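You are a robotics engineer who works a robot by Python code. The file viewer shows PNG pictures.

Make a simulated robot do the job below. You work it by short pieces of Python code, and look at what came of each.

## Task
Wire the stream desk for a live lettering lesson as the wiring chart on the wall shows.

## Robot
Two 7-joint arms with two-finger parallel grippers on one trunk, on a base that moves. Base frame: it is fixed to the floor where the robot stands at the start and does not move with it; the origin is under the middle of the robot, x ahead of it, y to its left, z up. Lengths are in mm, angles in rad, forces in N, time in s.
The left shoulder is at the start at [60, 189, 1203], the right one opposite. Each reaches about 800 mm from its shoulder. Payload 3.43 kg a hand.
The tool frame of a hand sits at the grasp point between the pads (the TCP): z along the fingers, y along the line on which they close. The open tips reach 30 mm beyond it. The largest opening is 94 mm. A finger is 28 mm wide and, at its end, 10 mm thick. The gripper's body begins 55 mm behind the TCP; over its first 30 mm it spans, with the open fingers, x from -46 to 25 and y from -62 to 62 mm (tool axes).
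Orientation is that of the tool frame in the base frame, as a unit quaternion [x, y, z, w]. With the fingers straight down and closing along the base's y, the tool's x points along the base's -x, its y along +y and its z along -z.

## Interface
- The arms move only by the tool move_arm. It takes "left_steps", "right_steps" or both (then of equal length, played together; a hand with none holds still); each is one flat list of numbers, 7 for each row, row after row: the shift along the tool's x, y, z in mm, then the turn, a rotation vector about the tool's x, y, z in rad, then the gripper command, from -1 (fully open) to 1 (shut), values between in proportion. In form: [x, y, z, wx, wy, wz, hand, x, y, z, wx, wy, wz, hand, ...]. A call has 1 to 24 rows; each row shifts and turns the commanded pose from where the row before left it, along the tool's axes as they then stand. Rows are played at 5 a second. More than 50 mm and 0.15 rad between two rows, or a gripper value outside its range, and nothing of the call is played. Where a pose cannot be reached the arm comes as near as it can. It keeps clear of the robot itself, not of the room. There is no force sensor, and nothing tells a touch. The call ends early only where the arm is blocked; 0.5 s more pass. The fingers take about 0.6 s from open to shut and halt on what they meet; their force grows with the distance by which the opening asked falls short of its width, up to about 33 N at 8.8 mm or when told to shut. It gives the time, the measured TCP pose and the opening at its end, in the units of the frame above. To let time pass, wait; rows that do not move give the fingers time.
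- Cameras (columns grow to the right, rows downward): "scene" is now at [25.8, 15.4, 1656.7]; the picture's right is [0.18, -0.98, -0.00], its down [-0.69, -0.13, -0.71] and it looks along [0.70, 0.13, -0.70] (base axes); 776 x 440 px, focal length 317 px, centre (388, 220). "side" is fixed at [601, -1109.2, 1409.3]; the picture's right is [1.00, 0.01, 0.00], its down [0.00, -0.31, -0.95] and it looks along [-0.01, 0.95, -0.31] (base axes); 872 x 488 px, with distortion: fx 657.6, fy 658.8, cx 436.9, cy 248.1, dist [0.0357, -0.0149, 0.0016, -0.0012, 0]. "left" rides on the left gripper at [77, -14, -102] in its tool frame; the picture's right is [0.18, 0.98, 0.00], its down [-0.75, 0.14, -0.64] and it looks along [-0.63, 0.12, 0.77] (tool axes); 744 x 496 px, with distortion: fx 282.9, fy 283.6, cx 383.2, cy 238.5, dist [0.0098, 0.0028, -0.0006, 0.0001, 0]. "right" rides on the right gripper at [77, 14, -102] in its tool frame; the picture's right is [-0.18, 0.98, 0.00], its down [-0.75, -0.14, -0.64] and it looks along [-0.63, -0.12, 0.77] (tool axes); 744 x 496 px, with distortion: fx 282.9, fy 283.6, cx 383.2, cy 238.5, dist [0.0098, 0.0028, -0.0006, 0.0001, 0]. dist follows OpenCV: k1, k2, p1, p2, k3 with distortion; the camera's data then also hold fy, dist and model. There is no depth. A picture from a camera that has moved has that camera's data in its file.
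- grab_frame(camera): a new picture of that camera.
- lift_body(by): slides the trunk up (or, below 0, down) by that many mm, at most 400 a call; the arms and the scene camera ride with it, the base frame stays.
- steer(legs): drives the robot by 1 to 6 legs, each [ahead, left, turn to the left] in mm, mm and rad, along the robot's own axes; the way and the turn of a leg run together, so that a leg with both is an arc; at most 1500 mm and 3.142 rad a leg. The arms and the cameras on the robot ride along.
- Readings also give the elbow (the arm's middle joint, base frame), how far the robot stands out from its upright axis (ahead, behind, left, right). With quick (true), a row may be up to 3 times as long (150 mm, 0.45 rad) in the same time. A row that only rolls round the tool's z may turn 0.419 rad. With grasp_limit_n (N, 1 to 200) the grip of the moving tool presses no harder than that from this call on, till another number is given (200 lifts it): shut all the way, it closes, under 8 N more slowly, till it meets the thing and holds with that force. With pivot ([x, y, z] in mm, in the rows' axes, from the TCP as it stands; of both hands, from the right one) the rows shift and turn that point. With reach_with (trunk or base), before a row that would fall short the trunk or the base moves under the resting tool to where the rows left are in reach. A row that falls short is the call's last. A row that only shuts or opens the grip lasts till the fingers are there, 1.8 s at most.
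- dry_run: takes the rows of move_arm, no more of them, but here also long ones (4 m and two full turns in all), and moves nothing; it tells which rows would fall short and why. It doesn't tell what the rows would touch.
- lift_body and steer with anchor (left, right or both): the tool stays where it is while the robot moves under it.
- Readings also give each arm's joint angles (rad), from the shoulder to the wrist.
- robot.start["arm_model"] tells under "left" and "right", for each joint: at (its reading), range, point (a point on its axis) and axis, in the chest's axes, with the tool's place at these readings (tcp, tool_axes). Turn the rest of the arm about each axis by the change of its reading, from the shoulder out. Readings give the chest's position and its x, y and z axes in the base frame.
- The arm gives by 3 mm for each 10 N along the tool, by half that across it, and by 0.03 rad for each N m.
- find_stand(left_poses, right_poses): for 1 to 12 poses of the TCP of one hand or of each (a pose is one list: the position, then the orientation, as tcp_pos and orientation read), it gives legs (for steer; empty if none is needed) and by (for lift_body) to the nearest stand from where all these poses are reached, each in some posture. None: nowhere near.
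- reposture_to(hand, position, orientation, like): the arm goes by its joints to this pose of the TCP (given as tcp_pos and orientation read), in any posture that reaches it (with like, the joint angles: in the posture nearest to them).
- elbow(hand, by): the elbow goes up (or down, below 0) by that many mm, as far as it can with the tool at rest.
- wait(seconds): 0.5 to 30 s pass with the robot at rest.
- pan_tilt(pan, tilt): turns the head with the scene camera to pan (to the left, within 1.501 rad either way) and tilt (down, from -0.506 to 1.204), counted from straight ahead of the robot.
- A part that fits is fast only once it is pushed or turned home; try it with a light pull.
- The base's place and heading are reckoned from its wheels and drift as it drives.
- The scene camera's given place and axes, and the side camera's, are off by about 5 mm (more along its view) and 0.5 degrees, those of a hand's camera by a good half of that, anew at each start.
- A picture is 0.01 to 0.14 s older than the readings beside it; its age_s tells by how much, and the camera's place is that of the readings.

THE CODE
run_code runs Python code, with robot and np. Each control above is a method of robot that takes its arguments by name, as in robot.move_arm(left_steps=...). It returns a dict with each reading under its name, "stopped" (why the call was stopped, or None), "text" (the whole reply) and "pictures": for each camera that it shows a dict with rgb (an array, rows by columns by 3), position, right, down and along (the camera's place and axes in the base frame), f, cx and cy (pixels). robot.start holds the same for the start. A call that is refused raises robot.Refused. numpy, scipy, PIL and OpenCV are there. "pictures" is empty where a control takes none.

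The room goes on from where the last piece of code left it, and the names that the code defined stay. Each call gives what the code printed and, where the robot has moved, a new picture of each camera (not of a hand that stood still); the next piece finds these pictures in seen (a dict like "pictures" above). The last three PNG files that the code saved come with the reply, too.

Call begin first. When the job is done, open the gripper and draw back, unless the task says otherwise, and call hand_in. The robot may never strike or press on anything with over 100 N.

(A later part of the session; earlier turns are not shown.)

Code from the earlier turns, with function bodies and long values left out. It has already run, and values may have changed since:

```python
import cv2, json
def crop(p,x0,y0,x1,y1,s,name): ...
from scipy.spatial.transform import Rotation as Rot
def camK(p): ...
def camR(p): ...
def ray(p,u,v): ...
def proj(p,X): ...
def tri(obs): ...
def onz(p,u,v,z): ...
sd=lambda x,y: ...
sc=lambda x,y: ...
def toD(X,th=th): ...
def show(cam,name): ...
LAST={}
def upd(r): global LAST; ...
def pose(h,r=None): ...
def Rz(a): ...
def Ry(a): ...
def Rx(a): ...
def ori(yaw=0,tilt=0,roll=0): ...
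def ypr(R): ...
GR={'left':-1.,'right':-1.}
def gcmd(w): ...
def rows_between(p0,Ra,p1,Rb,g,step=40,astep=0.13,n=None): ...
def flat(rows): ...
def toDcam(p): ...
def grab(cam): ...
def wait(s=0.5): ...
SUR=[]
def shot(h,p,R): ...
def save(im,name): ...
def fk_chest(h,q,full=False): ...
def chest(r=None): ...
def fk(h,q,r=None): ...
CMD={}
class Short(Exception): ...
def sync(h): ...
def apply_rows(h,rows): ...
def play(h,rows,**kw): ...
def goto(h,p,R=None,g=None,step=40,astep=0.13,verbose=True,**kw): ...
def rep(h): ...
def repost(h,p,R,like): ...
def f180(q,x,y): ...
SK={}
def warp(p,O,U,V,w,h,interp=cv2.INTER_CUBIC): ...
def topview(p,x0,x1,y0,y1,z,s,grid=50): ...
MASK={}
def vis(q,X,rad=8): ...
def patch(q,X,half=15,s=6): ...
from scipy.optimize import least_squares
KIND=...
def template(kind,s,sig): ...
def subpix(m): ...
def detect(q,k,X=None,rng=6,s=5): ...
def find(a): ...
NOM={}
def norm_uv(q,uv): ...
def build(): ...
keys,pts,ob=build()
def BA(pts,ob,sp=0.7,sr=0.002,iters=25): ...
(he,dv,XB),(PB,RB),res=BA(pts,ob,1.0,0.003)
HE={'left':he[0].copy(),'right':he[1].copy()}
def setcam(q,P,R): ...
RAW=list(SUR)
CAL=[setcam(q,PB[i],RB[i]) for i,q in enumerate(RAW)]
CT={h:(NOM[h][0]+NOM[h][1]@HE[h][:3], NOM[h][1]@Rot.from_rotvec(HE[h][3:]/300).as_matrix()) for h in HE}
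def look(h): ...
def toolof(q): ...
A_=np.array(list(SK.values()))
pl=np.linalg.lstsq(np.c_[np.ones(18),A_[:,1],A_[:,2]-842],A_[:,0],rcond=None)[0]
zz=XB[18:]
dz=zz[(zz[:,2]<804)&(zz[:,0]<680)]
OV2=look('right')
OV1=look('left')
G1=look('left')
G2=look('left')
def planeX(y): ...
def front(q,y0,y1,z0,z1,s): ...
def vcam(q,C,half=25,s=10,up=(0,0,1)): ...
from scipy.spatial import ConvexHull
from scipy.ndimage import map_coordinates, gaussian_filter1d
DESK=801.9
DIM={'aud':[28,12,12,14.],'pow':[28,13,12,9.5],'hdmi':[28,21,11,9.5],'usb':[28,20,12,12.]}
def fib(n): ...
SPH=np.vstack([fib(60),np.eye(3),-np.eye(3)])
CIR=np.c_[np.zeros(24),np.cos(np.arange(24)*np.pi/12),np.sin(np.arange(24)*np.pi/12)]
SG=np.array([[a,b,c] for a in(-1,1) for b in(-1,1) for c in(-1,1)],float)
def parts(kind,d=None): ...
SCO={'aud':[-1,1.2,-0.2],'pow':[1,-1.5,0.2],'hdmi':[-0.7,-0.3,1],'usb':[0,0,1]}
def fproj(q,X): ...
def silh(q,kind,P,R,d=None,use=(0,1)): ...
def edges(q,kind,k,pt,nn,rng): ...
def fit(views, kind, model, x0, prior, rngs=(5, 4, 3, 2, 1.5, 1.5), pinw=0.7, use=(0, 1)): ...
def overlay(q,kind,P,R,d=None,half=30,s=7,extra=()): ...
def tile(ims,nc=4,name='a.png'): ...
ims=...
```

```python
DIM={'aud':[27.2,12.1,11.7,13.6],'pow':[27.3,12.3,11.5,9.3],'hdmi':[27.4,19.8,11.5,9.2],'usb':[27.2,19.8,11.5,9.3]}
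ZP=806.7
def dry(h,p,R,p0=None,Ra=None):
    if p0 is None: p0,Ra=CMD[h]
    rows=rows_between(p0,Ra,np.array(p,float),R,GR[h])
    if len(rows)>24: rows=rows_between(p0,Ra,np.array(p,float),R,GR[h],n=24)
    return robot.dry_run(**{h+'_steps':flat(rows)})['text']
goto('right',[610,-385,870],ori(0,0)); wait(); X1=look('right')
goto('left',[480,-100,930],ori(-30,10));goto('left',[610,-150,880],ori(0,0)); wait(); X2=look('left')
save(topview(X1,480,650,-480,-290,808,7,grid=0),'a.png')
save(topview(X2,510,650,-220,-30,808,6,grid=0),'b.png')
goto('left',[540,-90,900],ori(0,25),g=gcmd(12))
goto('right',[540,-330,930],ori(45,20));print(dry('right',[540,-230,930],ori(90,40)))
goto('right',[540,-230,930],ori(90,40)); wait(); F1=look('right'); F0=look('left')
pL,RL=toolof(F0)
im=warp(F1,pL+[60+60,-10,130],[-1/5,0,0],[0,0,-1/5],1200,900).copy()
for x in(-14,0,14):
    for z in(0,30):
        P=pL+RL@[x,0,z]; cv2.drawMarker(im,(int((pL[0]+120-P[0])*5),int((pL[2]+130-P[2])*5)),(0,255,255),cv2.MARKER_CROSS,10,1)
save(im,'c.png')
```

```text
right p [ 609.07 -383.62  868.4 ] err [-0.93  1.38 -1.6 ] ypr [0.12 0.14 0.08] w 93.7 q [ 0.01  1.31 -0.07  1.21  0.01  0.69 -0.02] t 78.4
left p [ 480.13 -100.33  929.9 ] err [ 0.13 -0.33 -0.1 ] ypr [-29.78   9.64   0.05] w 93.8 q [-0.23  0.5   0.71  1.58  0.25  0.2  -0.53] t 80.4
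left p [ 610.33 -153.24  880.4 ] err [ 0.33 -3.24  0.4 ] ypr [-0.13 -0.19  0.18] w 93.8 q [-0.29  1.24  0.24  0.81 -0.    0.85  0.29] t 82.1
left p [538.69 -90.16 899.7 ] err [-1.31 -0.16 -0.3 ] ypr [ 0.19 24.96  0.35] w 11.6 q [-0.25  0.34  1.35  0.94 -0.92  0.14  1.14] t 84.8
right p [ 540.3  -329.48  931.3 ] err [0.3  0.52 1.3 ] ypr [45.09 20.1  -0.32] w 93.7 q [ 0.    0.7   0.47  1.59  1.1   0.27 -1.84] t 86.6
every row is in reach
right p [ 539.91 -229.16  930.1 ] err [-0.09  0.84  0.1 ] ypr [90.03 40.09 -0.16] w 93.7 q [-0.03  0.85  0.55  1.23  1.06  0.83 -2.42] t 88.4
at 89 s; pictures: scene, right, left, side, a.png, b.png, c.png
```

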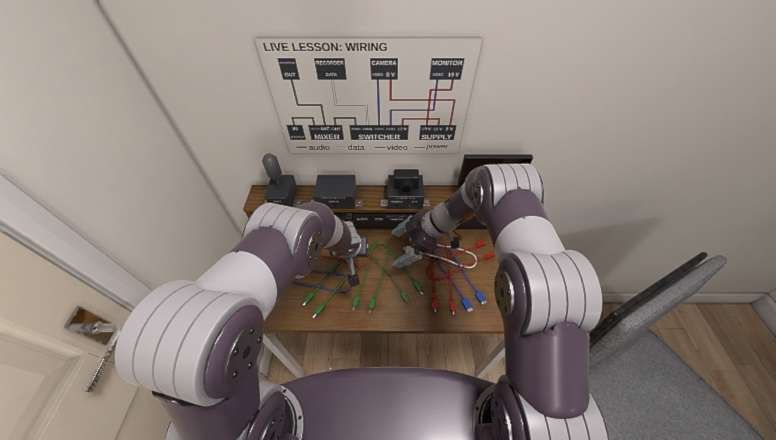

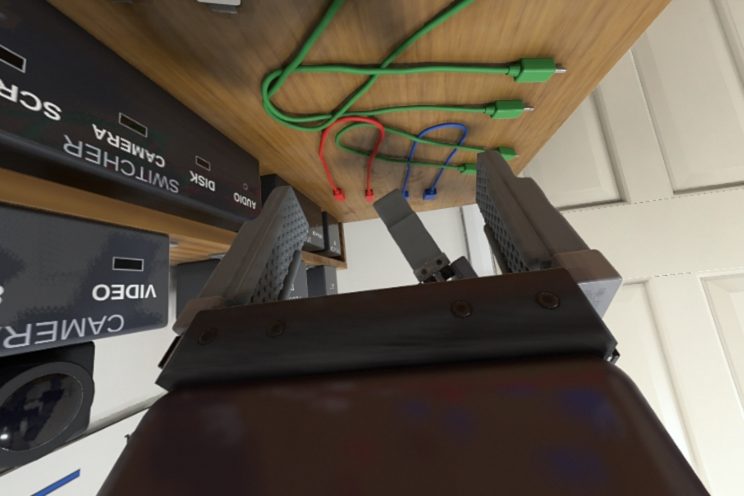

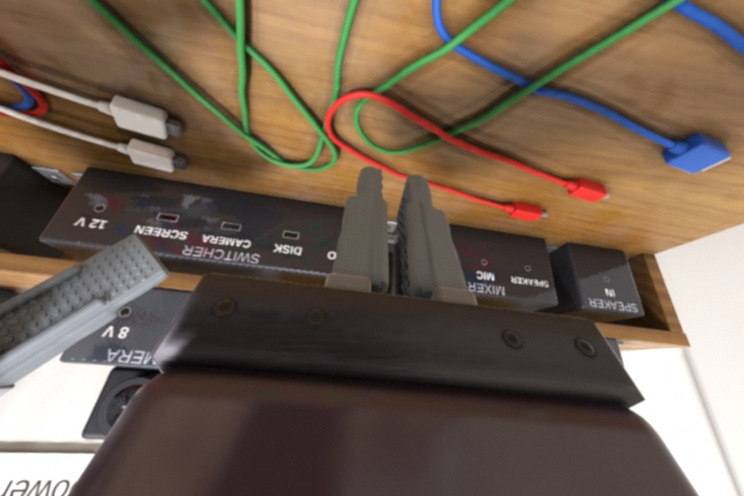

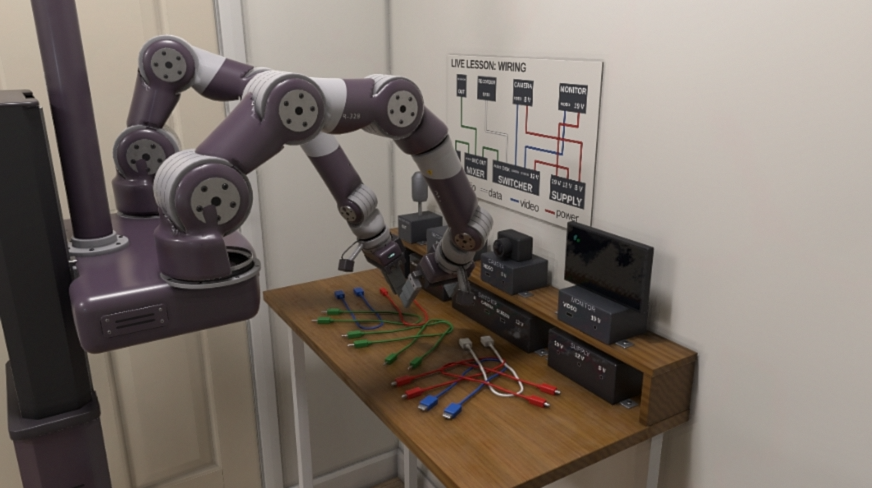

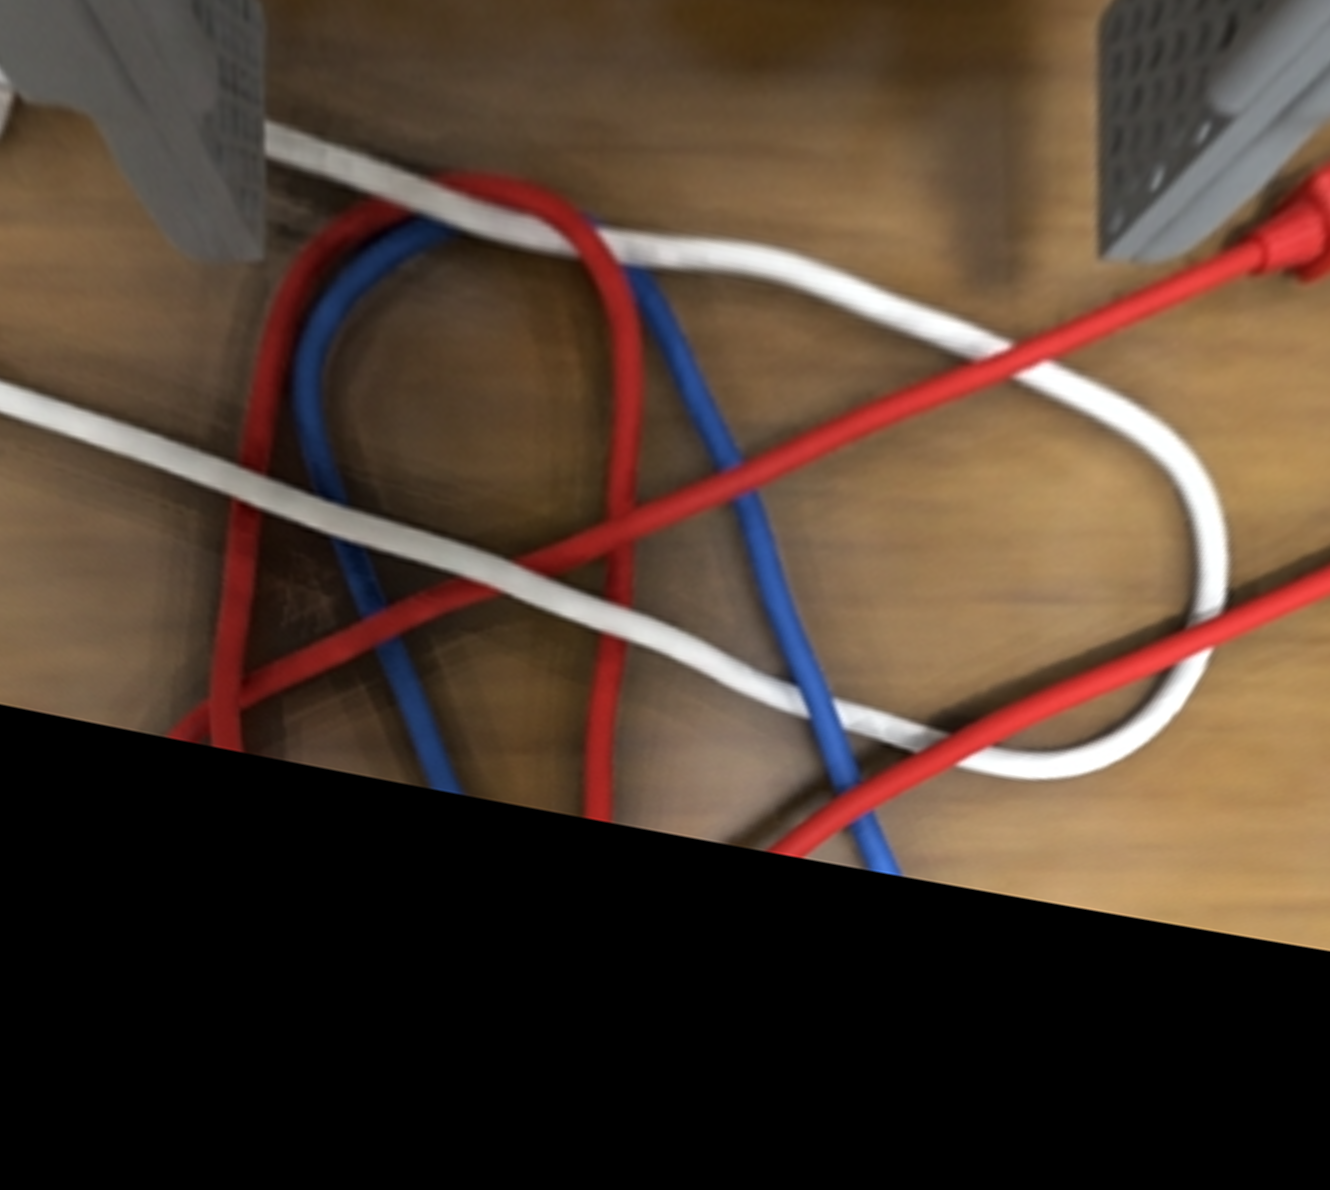

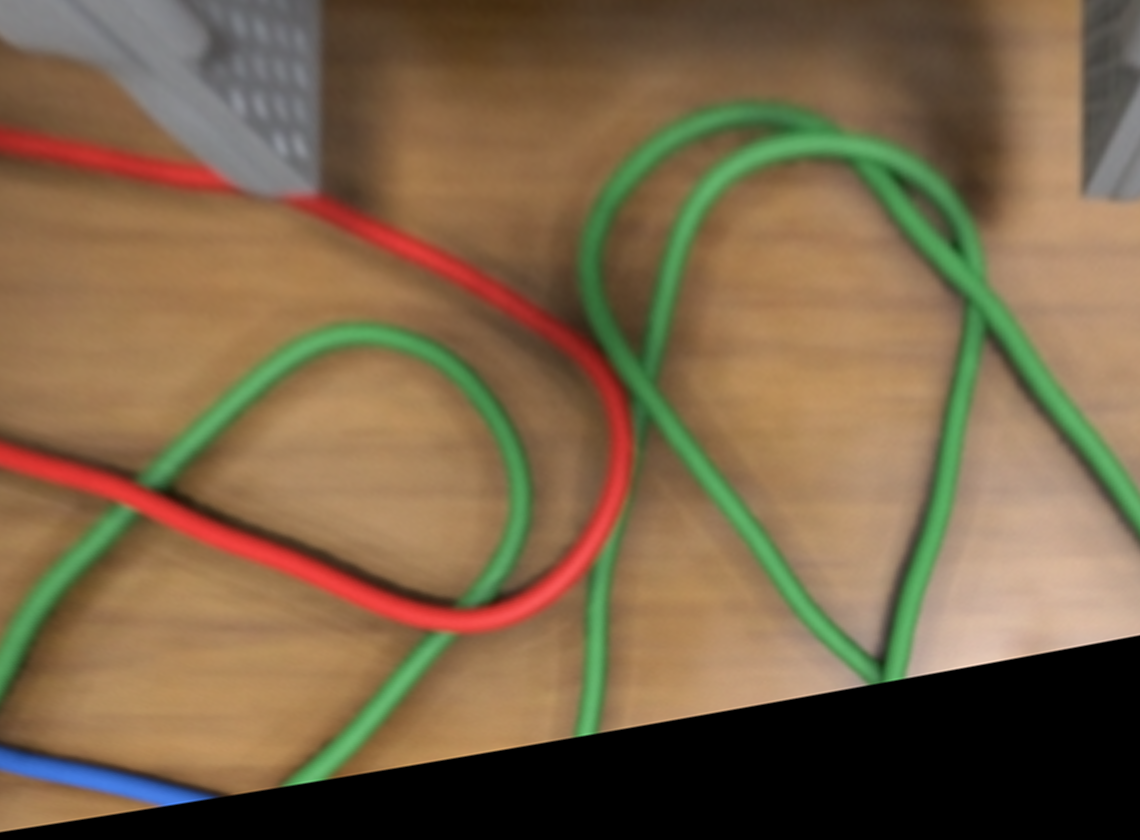

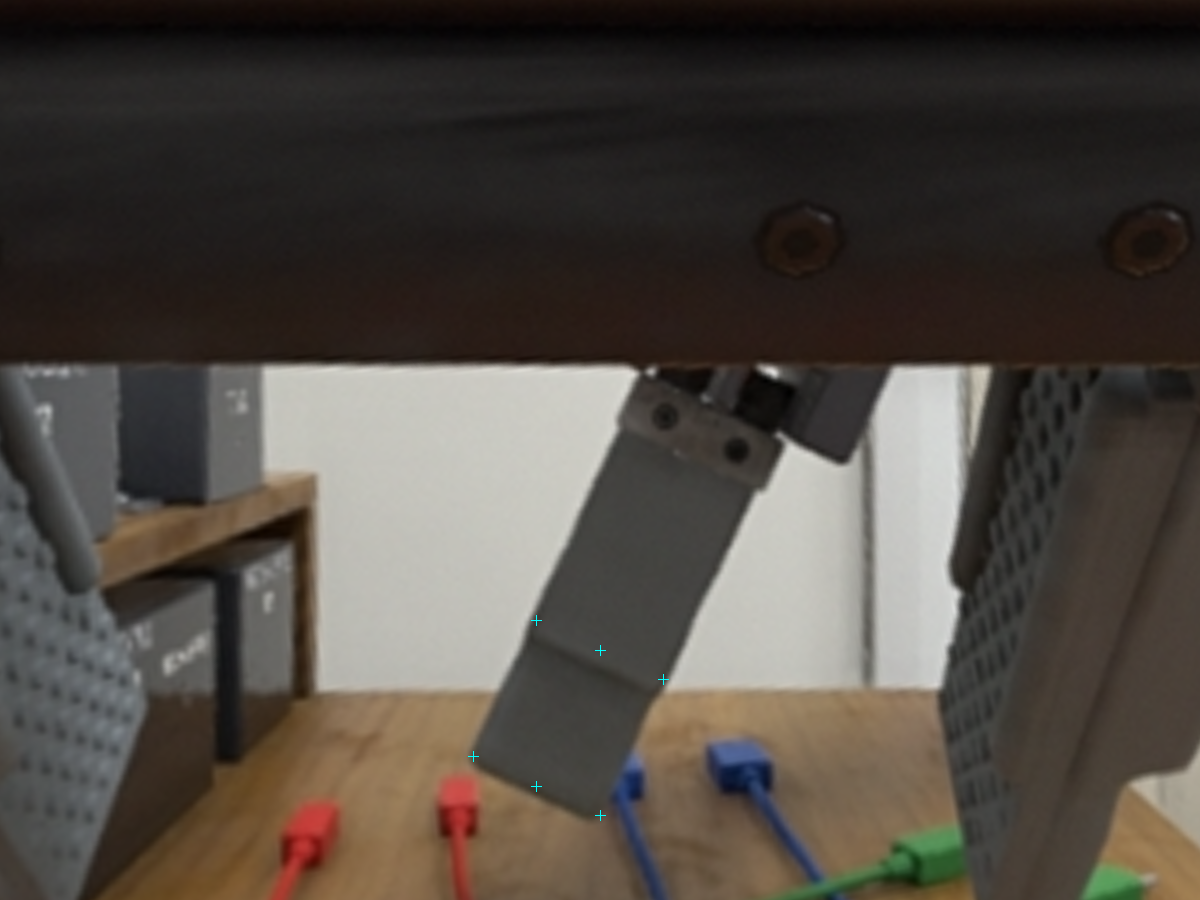

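```python
def ray_tool(h,u,v):
    q=setcam(CAL[0] if h=='left' else CAL[-1],*CT[h]); return ray(q,u,v)
for u,v in[(205,275),(598,320),(645,402),(163,368),(125,328)]:
    o,r=ray_tool('left',u,v); print((u,v),o+r*(25-o[0])/r[0])
BODY={'left':[(60,496),(155,368),(150,345),(200,270),(602,314),(652,402),(744,490),(744,496)],'right':[(92,496),(160,392),(153,383),(195,307),(568,264),(622,345),(622,360),(708,496)]}
def box(x0,x1,y0,y1,z0,z1): return np.array([[x,y,z] for x in(x0,x1) for y in(y0,y1) for z in(z0,z1)],float)
def tcam(q): 
    return setcam(q,*CT[q['cam']])
def mkmask(q,w=None,grow=0.8):
    h=q['cam']; w=q['w'] if w is None else w; qt=tcam(q)
    m=np.full((496,744),255,np.uint8); cv2.fillPoly(m,[np.array(BODY[h],np.int32)],0)
    for s in(-1,1):
        for B in(box(-14-grow,14+grow,s*(w/2-grow),s*(w/2+10+grow),0,30+grow),box(-14-grow,14+grow,s*(w/2-grow),s*(w/2+18),-50,6),box(-17,17,s*(w/2-grow),s*(w/2+20),-60,-44)):
            u=fproj(qt,B); cv2.fillPoly(m,[u[ConvexHull(u).vertices].round().astype(np.int32)],0)
    q['mask']=m; return m
ims=[]
for q in(F0,F1):
    m=mkmask(q,grow=0); im=q['rgb'].copy(); im[(m>0)&(cv2.erode(m,np.ones((3,3)))==0)]=[255,255,0]; ims.append(cv2.resize(im[130:330,230:550][::-1,::-1],None,fx=2.3,fy=2.3))
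tile(ims)
# landmark patches on the device fronts
def onplane(y,z): return np.array([planeX(y),y,z])
def fpatch(q,y,z,hw,hh,s=3):
    return warp(q,onplane(y+hw,z+hh),[-0.01046/s,-1/s,0],[0,0,-1/s],int(2*hw*s)+1,int(2*hh*s)+1,cv2.INTER_LINEAR).astype('f4').mean(2)
def visr(q,y,z,hw,hh):
    P=np.array([onplane(y+a*hw,z+b*hh) for a in(-1,-.5,0,.5,1) for b in(-1,0,1)])
    if ((P-q['position'])@q['along']).min()<30: return False
    u=fproj(q,P).round().astype(int)
    return (u.min()>2) and u[:,0].max()<741 and u[:,1].max()<493 and q['mask'][u[:,1],u[:,0]].all()
def resol(q,X):
    u=fproj(q,np.array([X,X+[0,1,0],X+[0,0,1]])); return np.linalg.svd(u[1:]-u[0])[1][-1]
LM=[]
for k,X in SK.items():
    for dz in(14.5,26):
        for dy in(-16,-8,0,8,16):
            y,z=X[1]+dy,X[2]+dz
            c=sorted([(-resol(q,onplane(y,z)),i) for i,q in enumerate(CAL) if visr(q,y,z,7,6.5)])[:3]
            if not c: continue
            t=np.mean([fpatch(CAL[i],y,z,6,5.5) for _,i in c],0)
            gy,gx=np.gradient(t); ev=np.linalg.eigvalsh([[np.mean(gx*gx),np.mean(gx*gy)],[np.mean(gx*gy),np.mean(gy*gy)]])
            if ev[0]>25: LM.append((y,z,t))
print(len(LM))
def localize(q,verbose=True,sp=0.6,sr=0.002):
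    if 'mask' not in q: mkmask(q)
    q0=q
    for rng in(4,2):
        Xs=[];us=[];ws=[]
        for y,z,t in LM:
            X=onplane(y,z)
            if visr(q,y,z,7,6.5) and resol(q,X)>0.7:
                u,v,mx=subpix(cv2.matchTemplate(fpatch(q,y,z,6+rng,5.5+rng),t,cv2.TM_CCOEFF_NORMED))
                if mx>0.85: Xs.append(X); us.append(proj(q,onplane(y-(u/3-rng),z-(v/3-rng)))); ws.append(1/0.45)
        nl=len(Xs)
        for k,X in SK.items():
            if k not in DONE and visr(q,X[1],X[2],5 if KIND[k] in('aud','pow') else 9,5) and resol(q,X)>0.7:
                uv,mx,_=detect(q,k,rng=rng)
                if mx>0.75: Xs.append(X);us.append(uv);ws.append(1/0.25)
        if len(Xs)<2: print('localize: too few'); return q0
        Xs=np.array(Xs);us=np.array(us);ws=np.array(ws)
        def mk(x): return setcam(q0,q0['position']+x[:3],Rot.from_rotvec(x[3:]/1000).as_matrix()@camR(q0))
        so=least_squares(lambda x:np.r_[((fproj(mk(x),Xs)-us)*ws[:,None]).ravel(),x[:3]/sp*0.8,x[3:]/sr/1000*0.8],np.zeros(6),loss='soft_l1',f_scale=2)
        q=mk(so.x)
    if verbose: print(' loc',q['cam'],'n',nl,len(Xs)-nl,'dx',so.x,'res',np.median(np.abs(fproj(q,Xs)-us)).round(2))
    return q
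DONE=set()
for q in(F0,F1,X1,X2): mkmask(q); localize(q)
```

```text
(205, 275) [ 25.   -45.53 -57.78]
(598, 320) [ 25.    47.18 -57.22]
(645, 402) [ 25.    45.05 -76.03]
(163, 368) [ 25.   -42.8  -77.26]
(125, 328) [ 25.   -52.23 -71.14]
100
 loc left n 37 6 dx [ 0.36  0.36 -0.41 -0.2  -0.49 -0.59] res 0.08
 loc right n 22 3 dx [-0.    0.76 -0.19  1.16  0.02  0.24] res 0.14
 loc right n 5 2 dx [-0.31 -0.29 -0.96  2.18  2.13  0.8 ] res 0.16
 loc left n 5 4 dx [-0.08  0.72 -0.08  0.05 -0.41 -0.2 ] res 0.11
at 89 s; pictures: a.png
```

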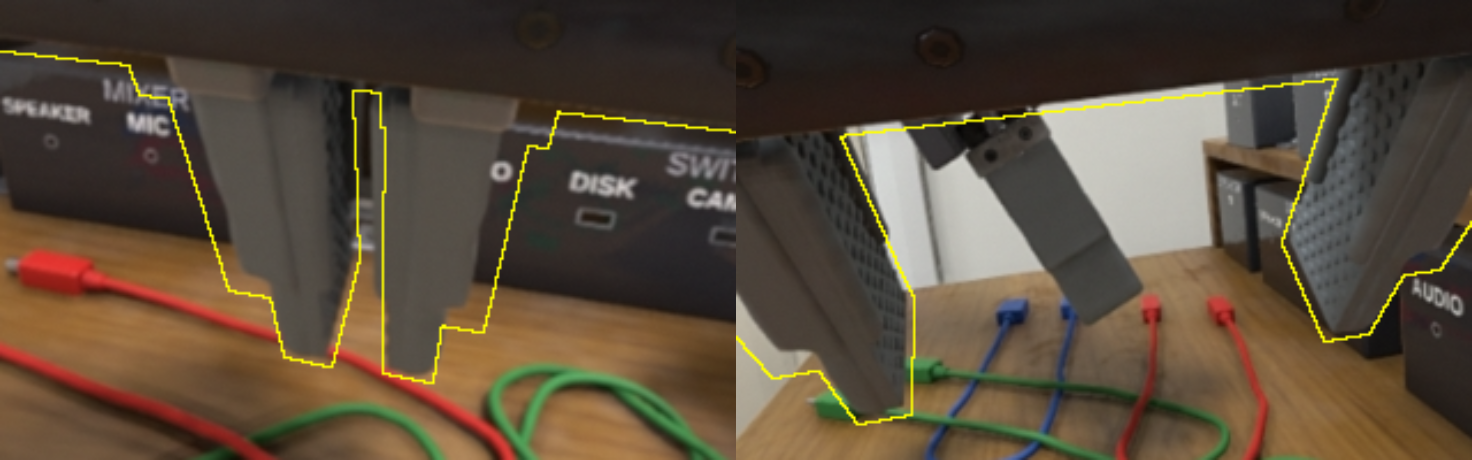

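```python
TILT=22; FS=27.5; ZG=835.4
def classimg(im,kind):
    im=im.astype('f4'); R,G,B=im[...,0],im[...,1],im[...,2]; S=R+G+B+30
    s={'aud':((G-R)/S-0.03)/0.05,'pow':((R-1.0*G)/S-0.22)/0.06,'hdmi':((B-R)/S-0.08)/0.06,'usb':np.minimum((B/(R+5)-0.8)/0.08,(B-95)/20)}[kind]
    return np.clip(s,-1,1)
def coarse(q,kind,x,y,yaw,rng=18,yr=25,z=None):
    z=ZP if z is None else z; s=2; half=rng+32; n=int(2*half*s)+1
    O=np.array([x,y,z])-np.array([half,half,0]); U=np.array([1/s,0,0]);V=np.array([0,1/s,0])
    im=warp(q,O,U,V,n,n,cv2.INTER_LINEAR); mk=warp(dict(q,rgb=q['mask']),O,U,V,n,n,cv2.INTER_NEAREST)>0
    c=(classimg(im,kind)*mk).astype('f4'); best=(-1e9,)
    for a in np.arange(yaw-yr,yaw+yr+.1,2.5):
        t=np.zeros((64*s+1,64*s+1),np.uint8)
        for X in (parts(kind)[0],parts(kind)[2]):
            X=X@Rz(a).T+[x,y,z]; d=X-q['position']; Y=(q['position']+d*((z-q['position'][2])/d[:,2:]))[:,:2]
            ctr=np.array([x,y])-13*Rz(a)[:2,0]; u=(Y-ctr+32)*s
            cv2.fillPoly(t,[u[ConvexHull(u).vertices].round().astype(np.int32)],1)
        ring=cv2.dilate(t,np.ones((9,9)))-t
        m=cv2.matchTemplate(c,(t*1.0-ring*1.0).astype('f4'),cv2.TM_CCORR); _,mx,_,(u,v)=cv2.minMaxLoc(m)
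        if mx>best[0]: best=(mx,np.array([x,y])-half+np.array([u,v])/s+32+13*Rz(a)[:2,0],a,mx/(t.sum()+ring.sum()))
    return best[1][0],best[1][1],best[2],best[3]
def fit_desk(qs,kind,x,y,yaw,rng=18,yr=25,free=False):
    qs=qs if isinstance(qs,list) else [qs]
    cx,cy,ca,sc_=coarse(qs[0],kind,x+-13*np.cos(np.radians(yaw))*0,y,yaw,rng,yr)
    mdl=lambda x:(np.array([x[0],x[1],ZP+x[3]]),Rz(x[2])@Ry(-x[4])@Rx(x[5]),None)
    wz=np.array([0.3,0.1,0.05]) if free else np.array([3,1,1])
    xx,e,n=fit(qs,kind,mdl,[cx,cy,ca,0,0,0],lambda x:x[3:]*wz,rngs=(3,2,1.5,1.5))
    print(' plug',kind,xx,'e %.2f n %d coarse %.2f'%(e,n,sc_)); return xx,mdl(xx)[0],mdl(xx)[1]
def gpose(x,y,yaw,dz=0,tilt=None):
    return np.array([x,y,ZG+dz])-FS*Rz(yaw)[:,0],ori(yaw,TILT if tilt is None else tilt)
def see(h,loc=True,verbose=True):
    wait(0.5); q=look(h); mkmask(q)
    return localize(q,verbose) if loc else q
def hover(h,kind,x,y,yaw,dz=45,op=None,**kw):
    op=DIM[kind][1]+24 if op is None else op
    goto(h,*gpose(x,y,yaw,dz),g=gcmd(op)); q=see(h,False)
    xx,P,R=fit_desk(q,kind,x,y,yaw,**kw); return q,xx,overlay(q,kind,P,R,half=40,s=6)
goto('left',[480,0,960],ori(0,10),g=-1)
goto('right',[540,-380,940],ori(0,10)); goto('right',[580,-460,900],ori(-50,15))
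q,xx,im=hover('right','pow',633,-506,-64)
tile([im])
```

```text
left p [480.55   0.66 960.  ] err [ 0.55  0.66 -0.  ] ypr [-0.11 10.16 -0.03] w 93.7 q [-0.    0.84 -0.15  2.19 -0.    0.08  0.01] t 90.5
right p [ 540.43 -380.37  940.9 ] err [ 0.43 -0.37  0.9 ] ypr [0.15 9.62 0.11] w 93.7 q [ 0.01  0.9  -0.01  1.84  0.02  0.25 -0.04] t 93.7
right p [ 581.13 -461.31  898.8 ] err [ 1.13 -1.31 -1.2 ] ypr [-50.03  14.85   0.1 ] w 93.7 q [ 0.1   1.05  0.07  1.53 -0.54  0.35  1.28] t 95.6
right p [ 621.64 -481.04  879.2 ] err [ 0.69  0.24 -1.2 ] ypr [-64.17  21.78  -0.07] w 36.5 q [ 0.07  1.22  0.05  1.26 -0.7   0.52  1.65] t 96.6
 plug pow [ 627.88 -500.3   -65.63   -0.08   -0.21   -0.33] e 0.24 n 129 coarse 0.87
at 97 s; pictures: scene, right, left, side, a.png
```

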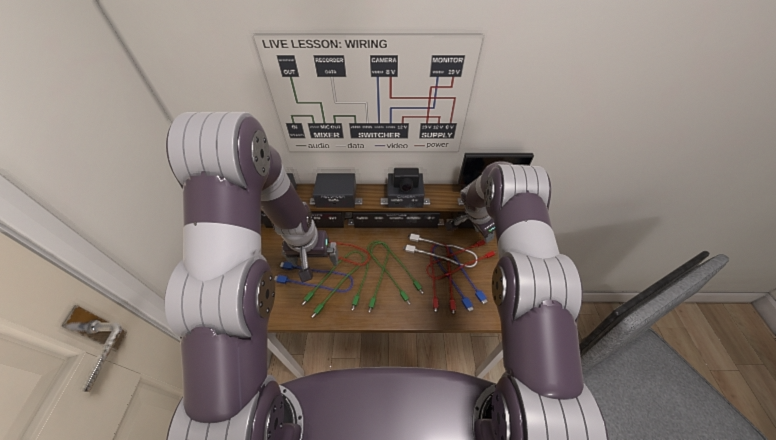

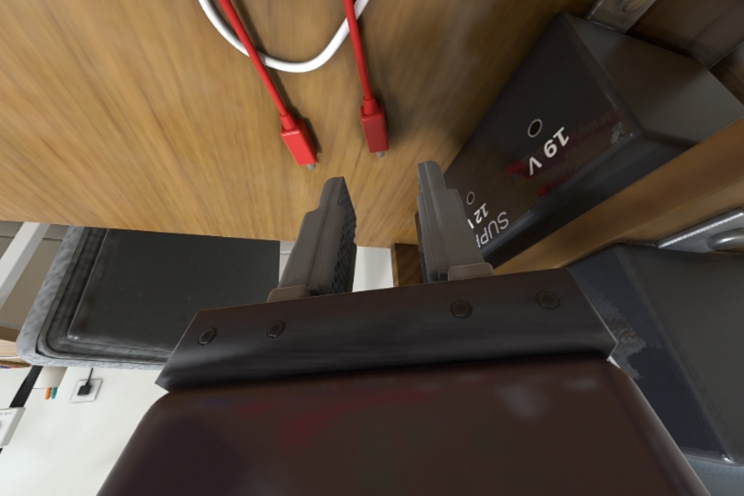

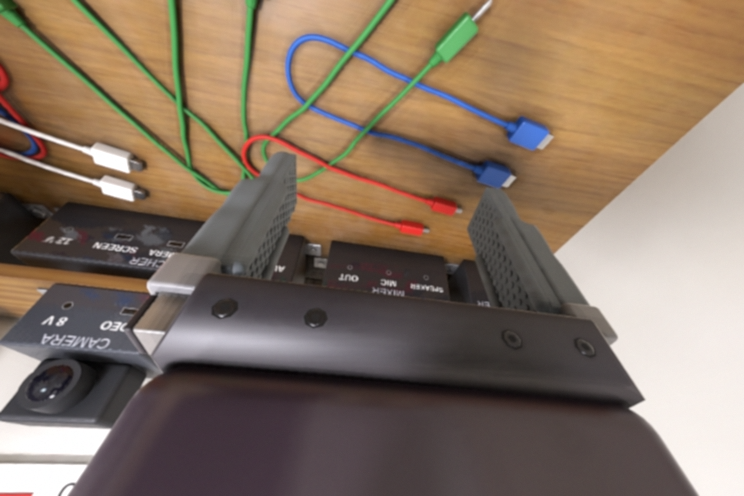

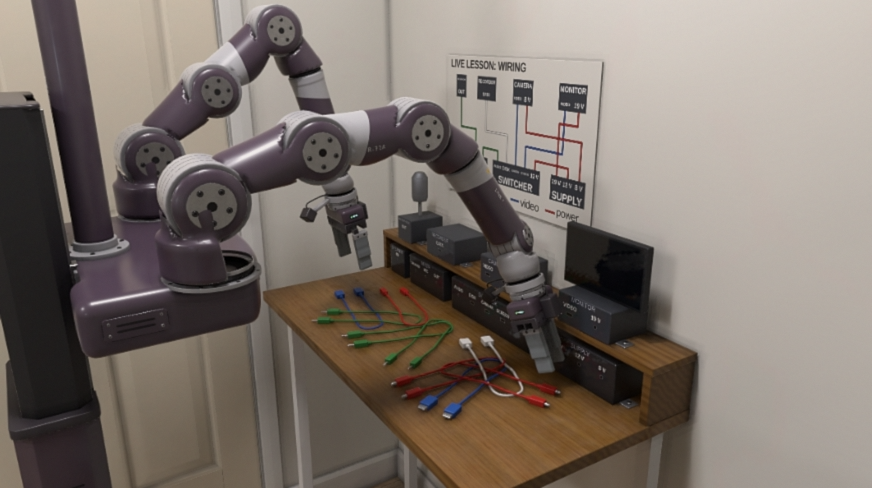

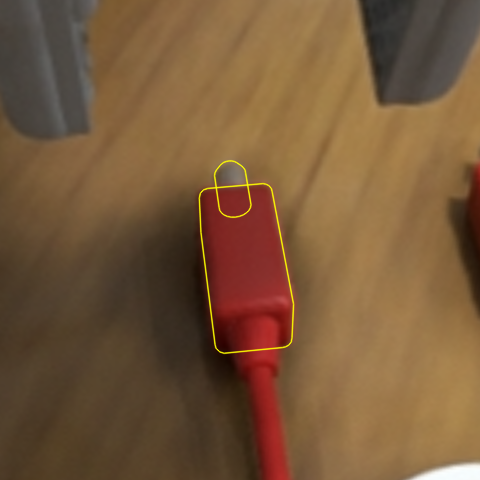

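```python
def grip(h,g,n=2):
    GR[h]=g; return play(h,[[0,0,0,0,0,0,g]]*n)
def zoom(q,half=30,s=8,C=None):
    p,R=toolof(q); C=p+R@[-8,0,30] if C is None else C
    return vcam(q,C,half,s,up=-R[:,2])[0]
def grasp(h,kind,xx,dz=0):
    p,R=gpose(*xx[:3],dz)
    goto(h,p+[0,0,14],R,step=25,verbose=False); goto(h,p,R,step=7,verbose=False)
    qa=see(h,False); print(' at bottom',toolof(qa)[0]-p)
    grip(h,gcmd(DIM[kind][1]+5),2); grip(h,1,3); qb=see(h,False); rep(h)
    return qa,qb
qa,qb=grasp('right','pow',xx)
xa,Pa,Ra=fit_desk(qa,'pow',*xx[:3],rng=5,yr=5)
tile([overlay(qa,'pow',Pa,Ra,s=8),zoom(qb),overlay(qb,'pow',Pa,Ra,s=8)])
```

```text
at bottom [ 0.65  0.47 -0.48]
right p [ 617.63 -475.3   835.5 ] err [ 1.09 -0.06  0.1 ] ypr [-65.82  21.93  -0.2 ] w 11.7 q [ 0.06  1.33  0.07  1.17 -0.74  0.51  1.73] t 101.6
 plug pow [ 628.55 -502.22  -65.9    -0.03   -0.19   -0.34] e 0.25 n 117 coarse 0.66
at 102 s; pictures: scene, right, side, a.png
```

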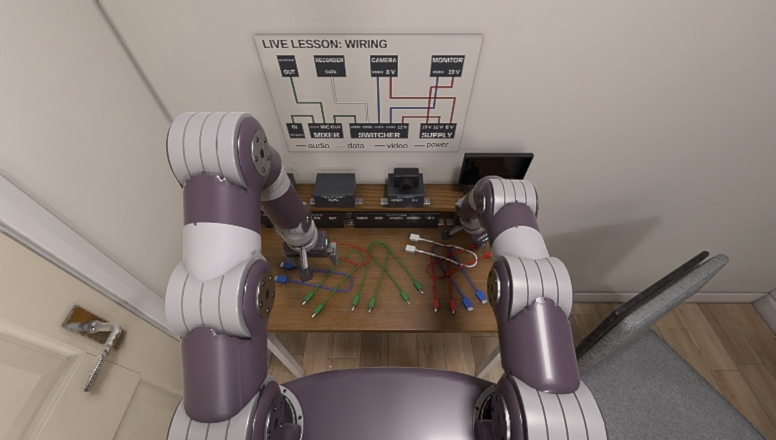

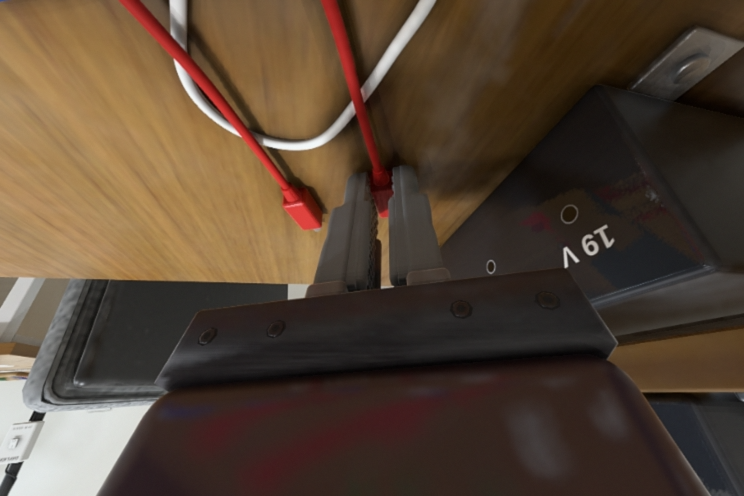

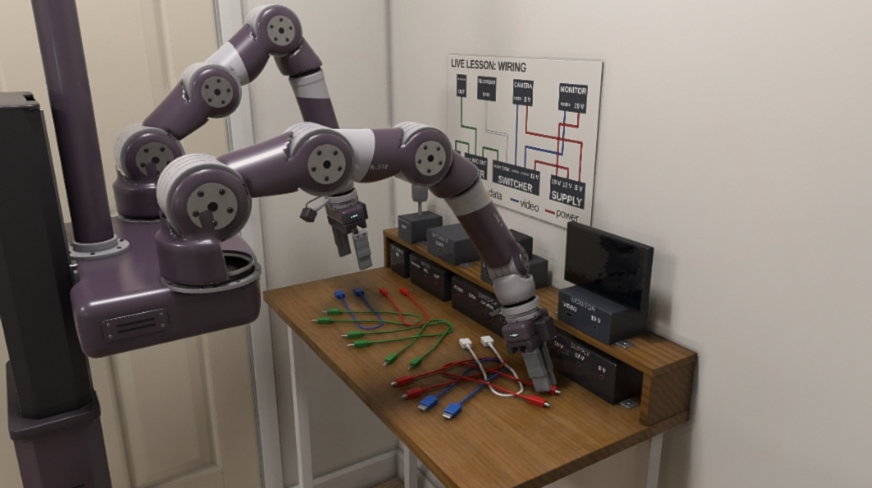

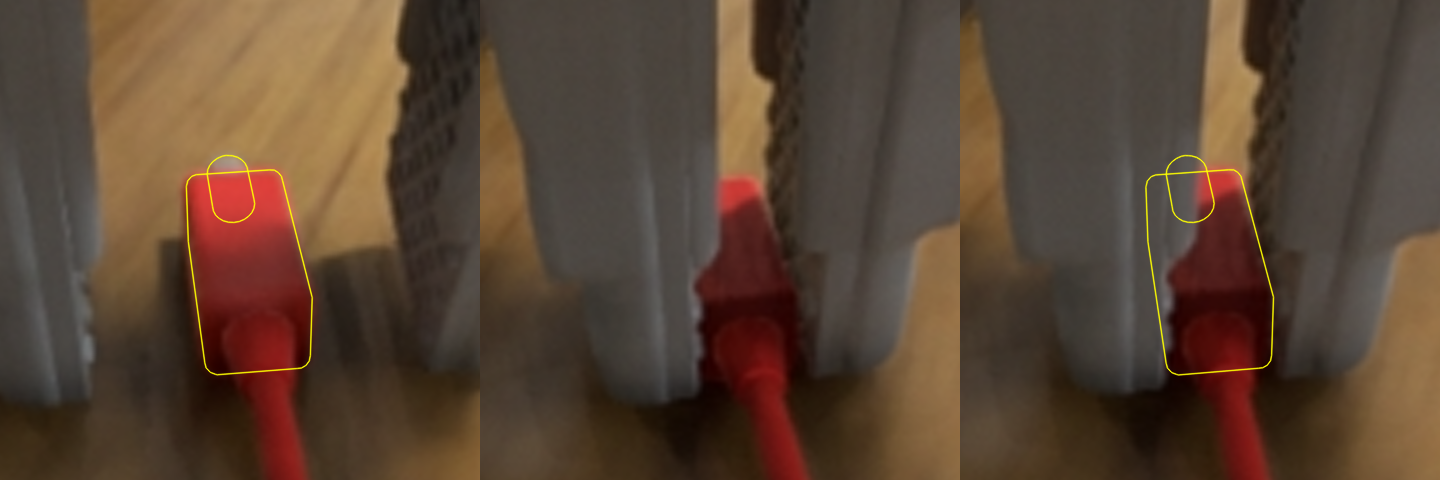

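```python
YN=-0.6  # yaw of the sockets' axis
HELD={}
def set_held(h,kind,qb,P,R):
    p,Rt=toolof(qb); t=Rt.T@(P-p); Rr=Rt.T@R
    # the pads square the plug up
    ax=Rr[:,0].copy(); ax[1]=0; ax/=np.linalg.norm(ax); Rr=np.c_[ax,[0,1,0],np.cross(ax,[0,1,0])]
    HELD[h]=dict(kind=kind,t=t,R=Rr); print(' held',t,'pitch',hp(h))
def hp(h):
    a=HELD[h]['R'][:,0]; return round(float(TILT-np.degrees(np.arctan2(a[2],-a[0]))),2)
def held_world(q):
    h=q['cam']; p,Rt=toolof(q); return p+Rt@HELD[h]['t'],Rt@HELD[h]['R']
def tool_for(h,P,R):
    Rt=R@HELD[h]['R'].T; return P-Rt@HELD[h]['t'],Rt
def sock_pose(h,k,gap,dy=0,dz=0):
    R=Rz(YN); return tool_for(h,SK[k]+R@[-gap-DIM[KIND[k]][3],dy,dz],R)
p,Rt=toolof(qa); print(Rt.T@(Pa-p))
set_held('right','pow',qa,Pa,Ra)
p,R=CMD['right']; goto('right',p+[0,0,35],step=15)
goto('right',*sock_pose('right','SU_19',22),step=20)
goto('left',[560,-200,920],ori(-40,15),g=1)
print(dry('left',[600,-335,865],ori(-75,30)))
goto('left',[600,-335,865],ori(-75,30))
qr=see('right'); ql=see('left')
P,R=held_world(qr); print(P,P-SK['SU_19'])
tile([overlay(qr,'pow',P,R,s=8),overlay(ql,'pow',P,R,s=8)])
```

```text
[-17.09  -1.05  37.25]
 held [-17.09  -1.05  37.25] pitch 0.04
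right p [ 616.49 -475.4   869.6 ] err [-0.05 -0.15 -0.8 ] ypr [-65.93  21.72  -0.36] w 11.7 q [ 0.06  1.23  0.07  1.24 -0.71  0.53  1.7 ] t 102.7
right p [ 624.84 -440.94  869.  ] err [ 0.76  0.51 -0.87] ypr [-0.7  21.88  0.1 ] w 11.7 q [ 0.14  1.25 -0.12  1.57  0.65  0.08 -0.77] t 106.0
left p [ 560.85 -201.76  919.9 ] err [ 0.85 -1.76 -0.1 ] ypr [-40.14  14.84   0.21] w 0.1 q [-0.38  1.12 -0.17  1.69  0.3   0.27 -0.6 ] t 107.8
every row is in reach
left p [ 599.4  -336.16  864.7 ] err [-0.6  -1.16 -0.3 ] ypr [-74.93  29.75   0.04] w 0.1 q [-0.46  1.53 -0.21  1.06  0.81  0.54 -1.51] t 109.4
 loc right n 9 2 dx [-1.11 -0.15 -0.31  0.18  1.    2.97] res 0.03
 loc left n 6 2 dx [-0.37  0.1   0.13 -0.86  0.25 -0.38] res 0.17
[ 653.66 -443.2   839.83] [-31.48  -0.06  -1.88]
at 110 s; pictures: scene, right, left, side, a.png
```

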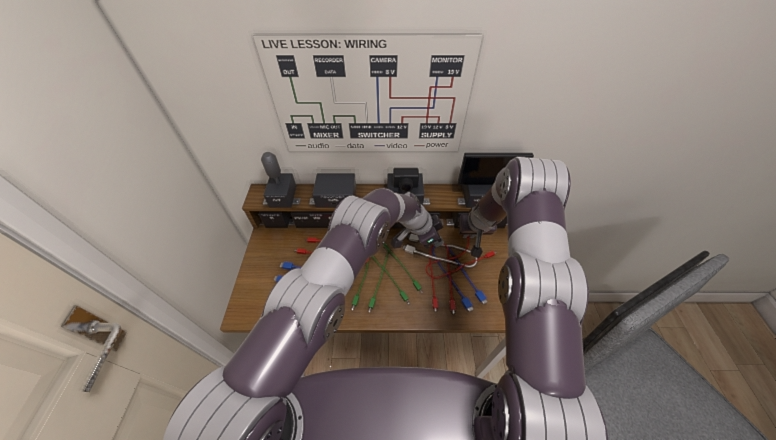

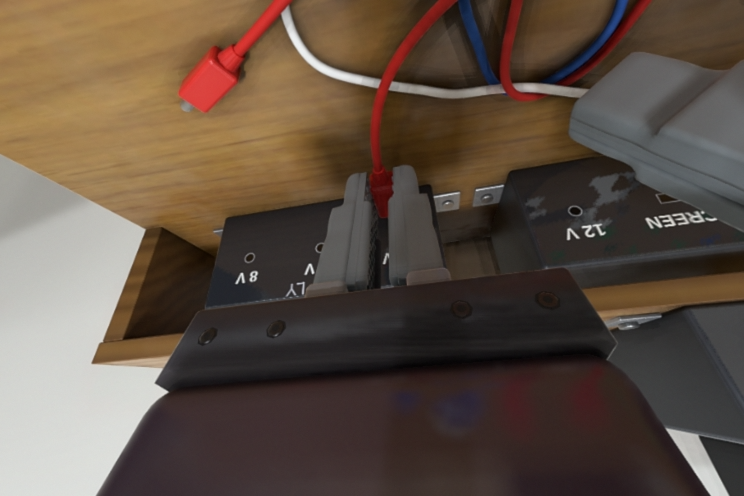

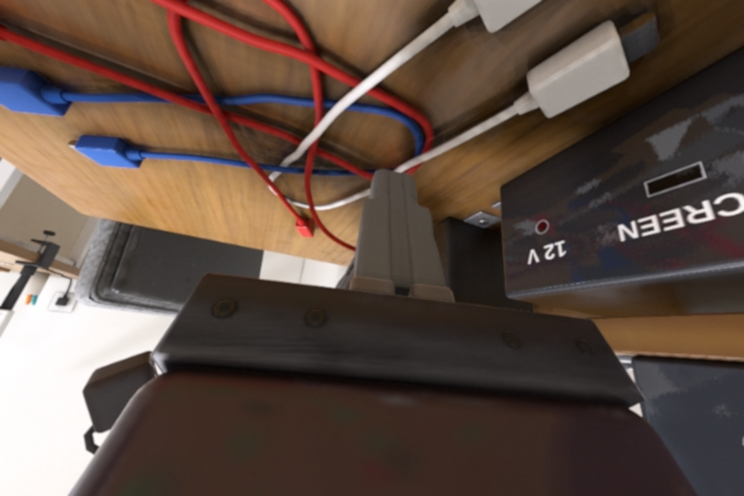

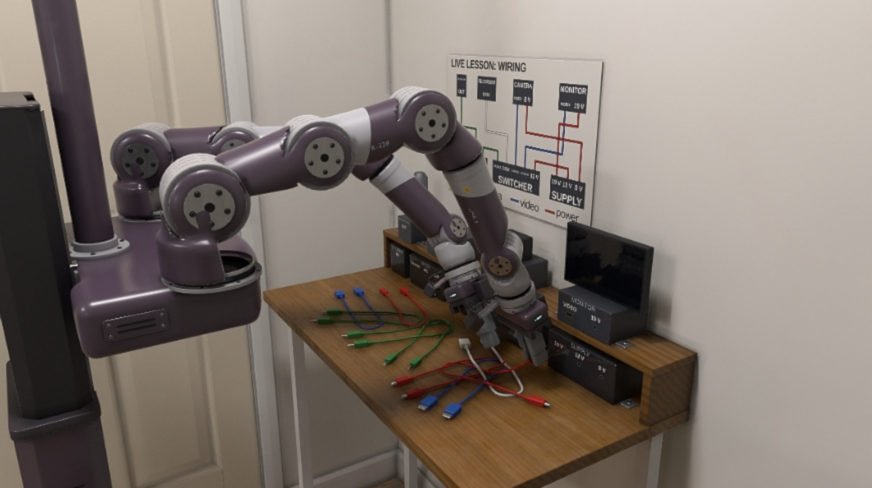

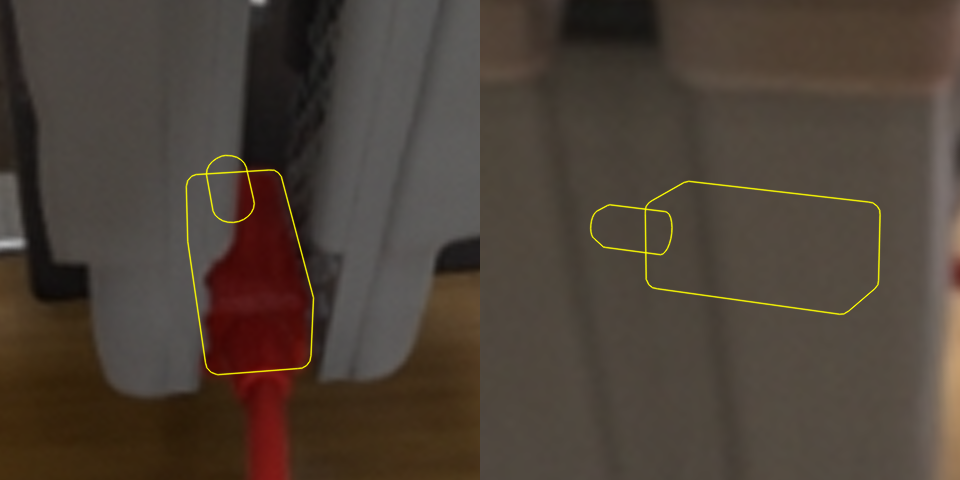

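```python
goto('left',[598,-325,868],ori(-75,30),g=gcmd(70))
ql=see('left'); qr=see('right')
P,R=held_world(qr); print(P,P-SK['SU_19'])
tile([overlay(qr,'pow',P,R,s=8),overlay(ql,'pow',P,R,s=8,half=40,extra=[SK['SU_19']])])
```

```text
left p [ 598.57 -325.57  867.7 ] err [ 0.57 -0.57 -0.3 ] ypr [-74.79  29.73   0.01] w 70.3 q [-0.45  1.49 -0.19  1.12  0.84  0.53 -1.56] t 111.9
 loc left n 4 2 dx [-0.55  0.22 -0.09  0.42  0.47 -0.33] res 0.19
 loc right n 6 2 dx [-0.93  0.33 -0.37 -0.68  1.2   1.19] res 0.05
[ 653.79 -443.04  839.81] [-31.35   0.09  -1.91]
at 113 s; pictures: scene, left, side, a.png
```

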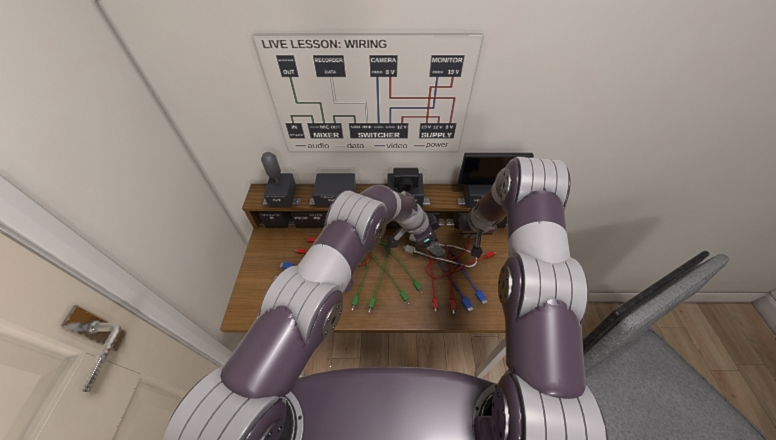

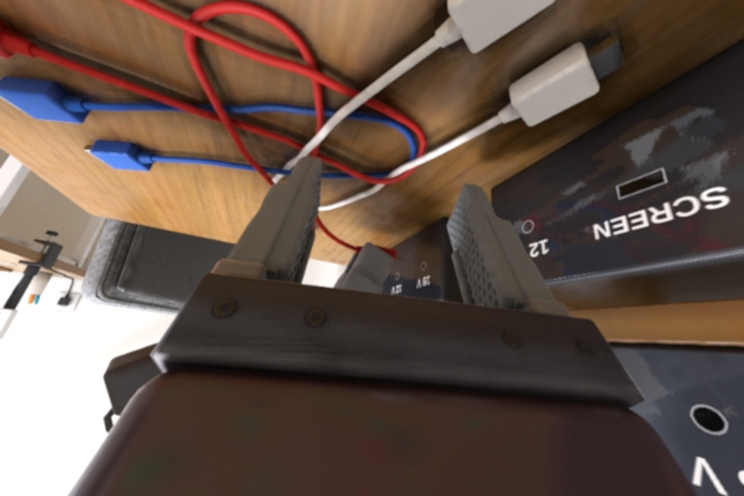

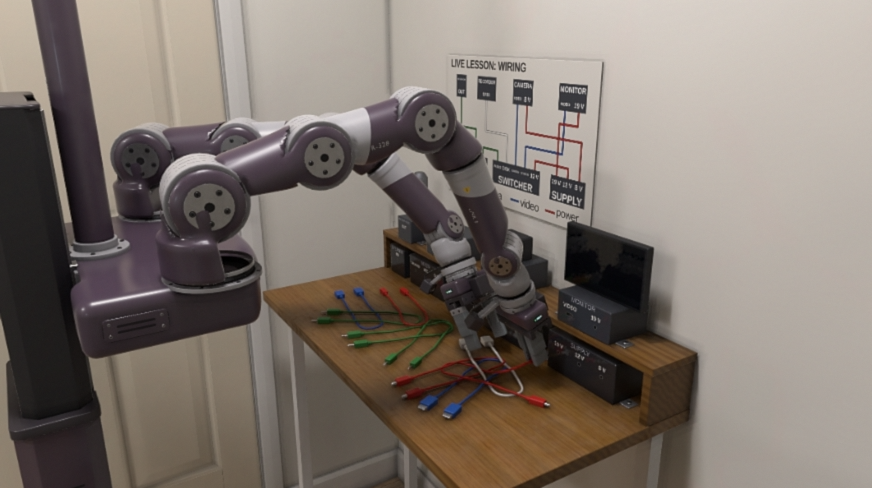

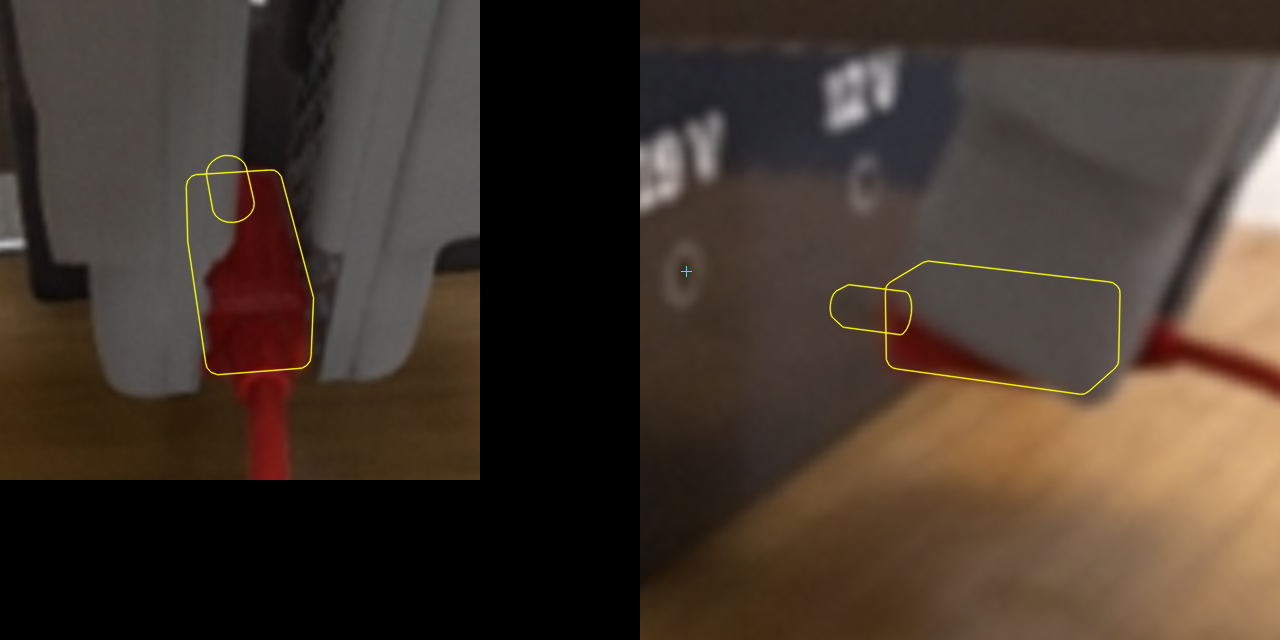

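```python
def enh(im,g=0.55):
    x=im.astype('f4')/255; x=x/np.percentile(x,97); return (np.clip(x,0,1)**g*255).astype(np.uint8)
def zz(q,half=22,s=12,marks=True):
    im=enh(zoom(q,half,s))
    for v in range(0,im.shape[0],24): cv2.line(im,(0,v),(12,v),(255,255,0),1); cv2.line(im,(im.shape[1]//2-60,v),(im.shape[1]//2-54,v),(0,255,255),1)
    return im
tile([zz(qb),zz(qr),enh(overlay(ql,'pow',P,R,s=12,half=22))])
```

```text
at 113 s; pictures: a.png
```

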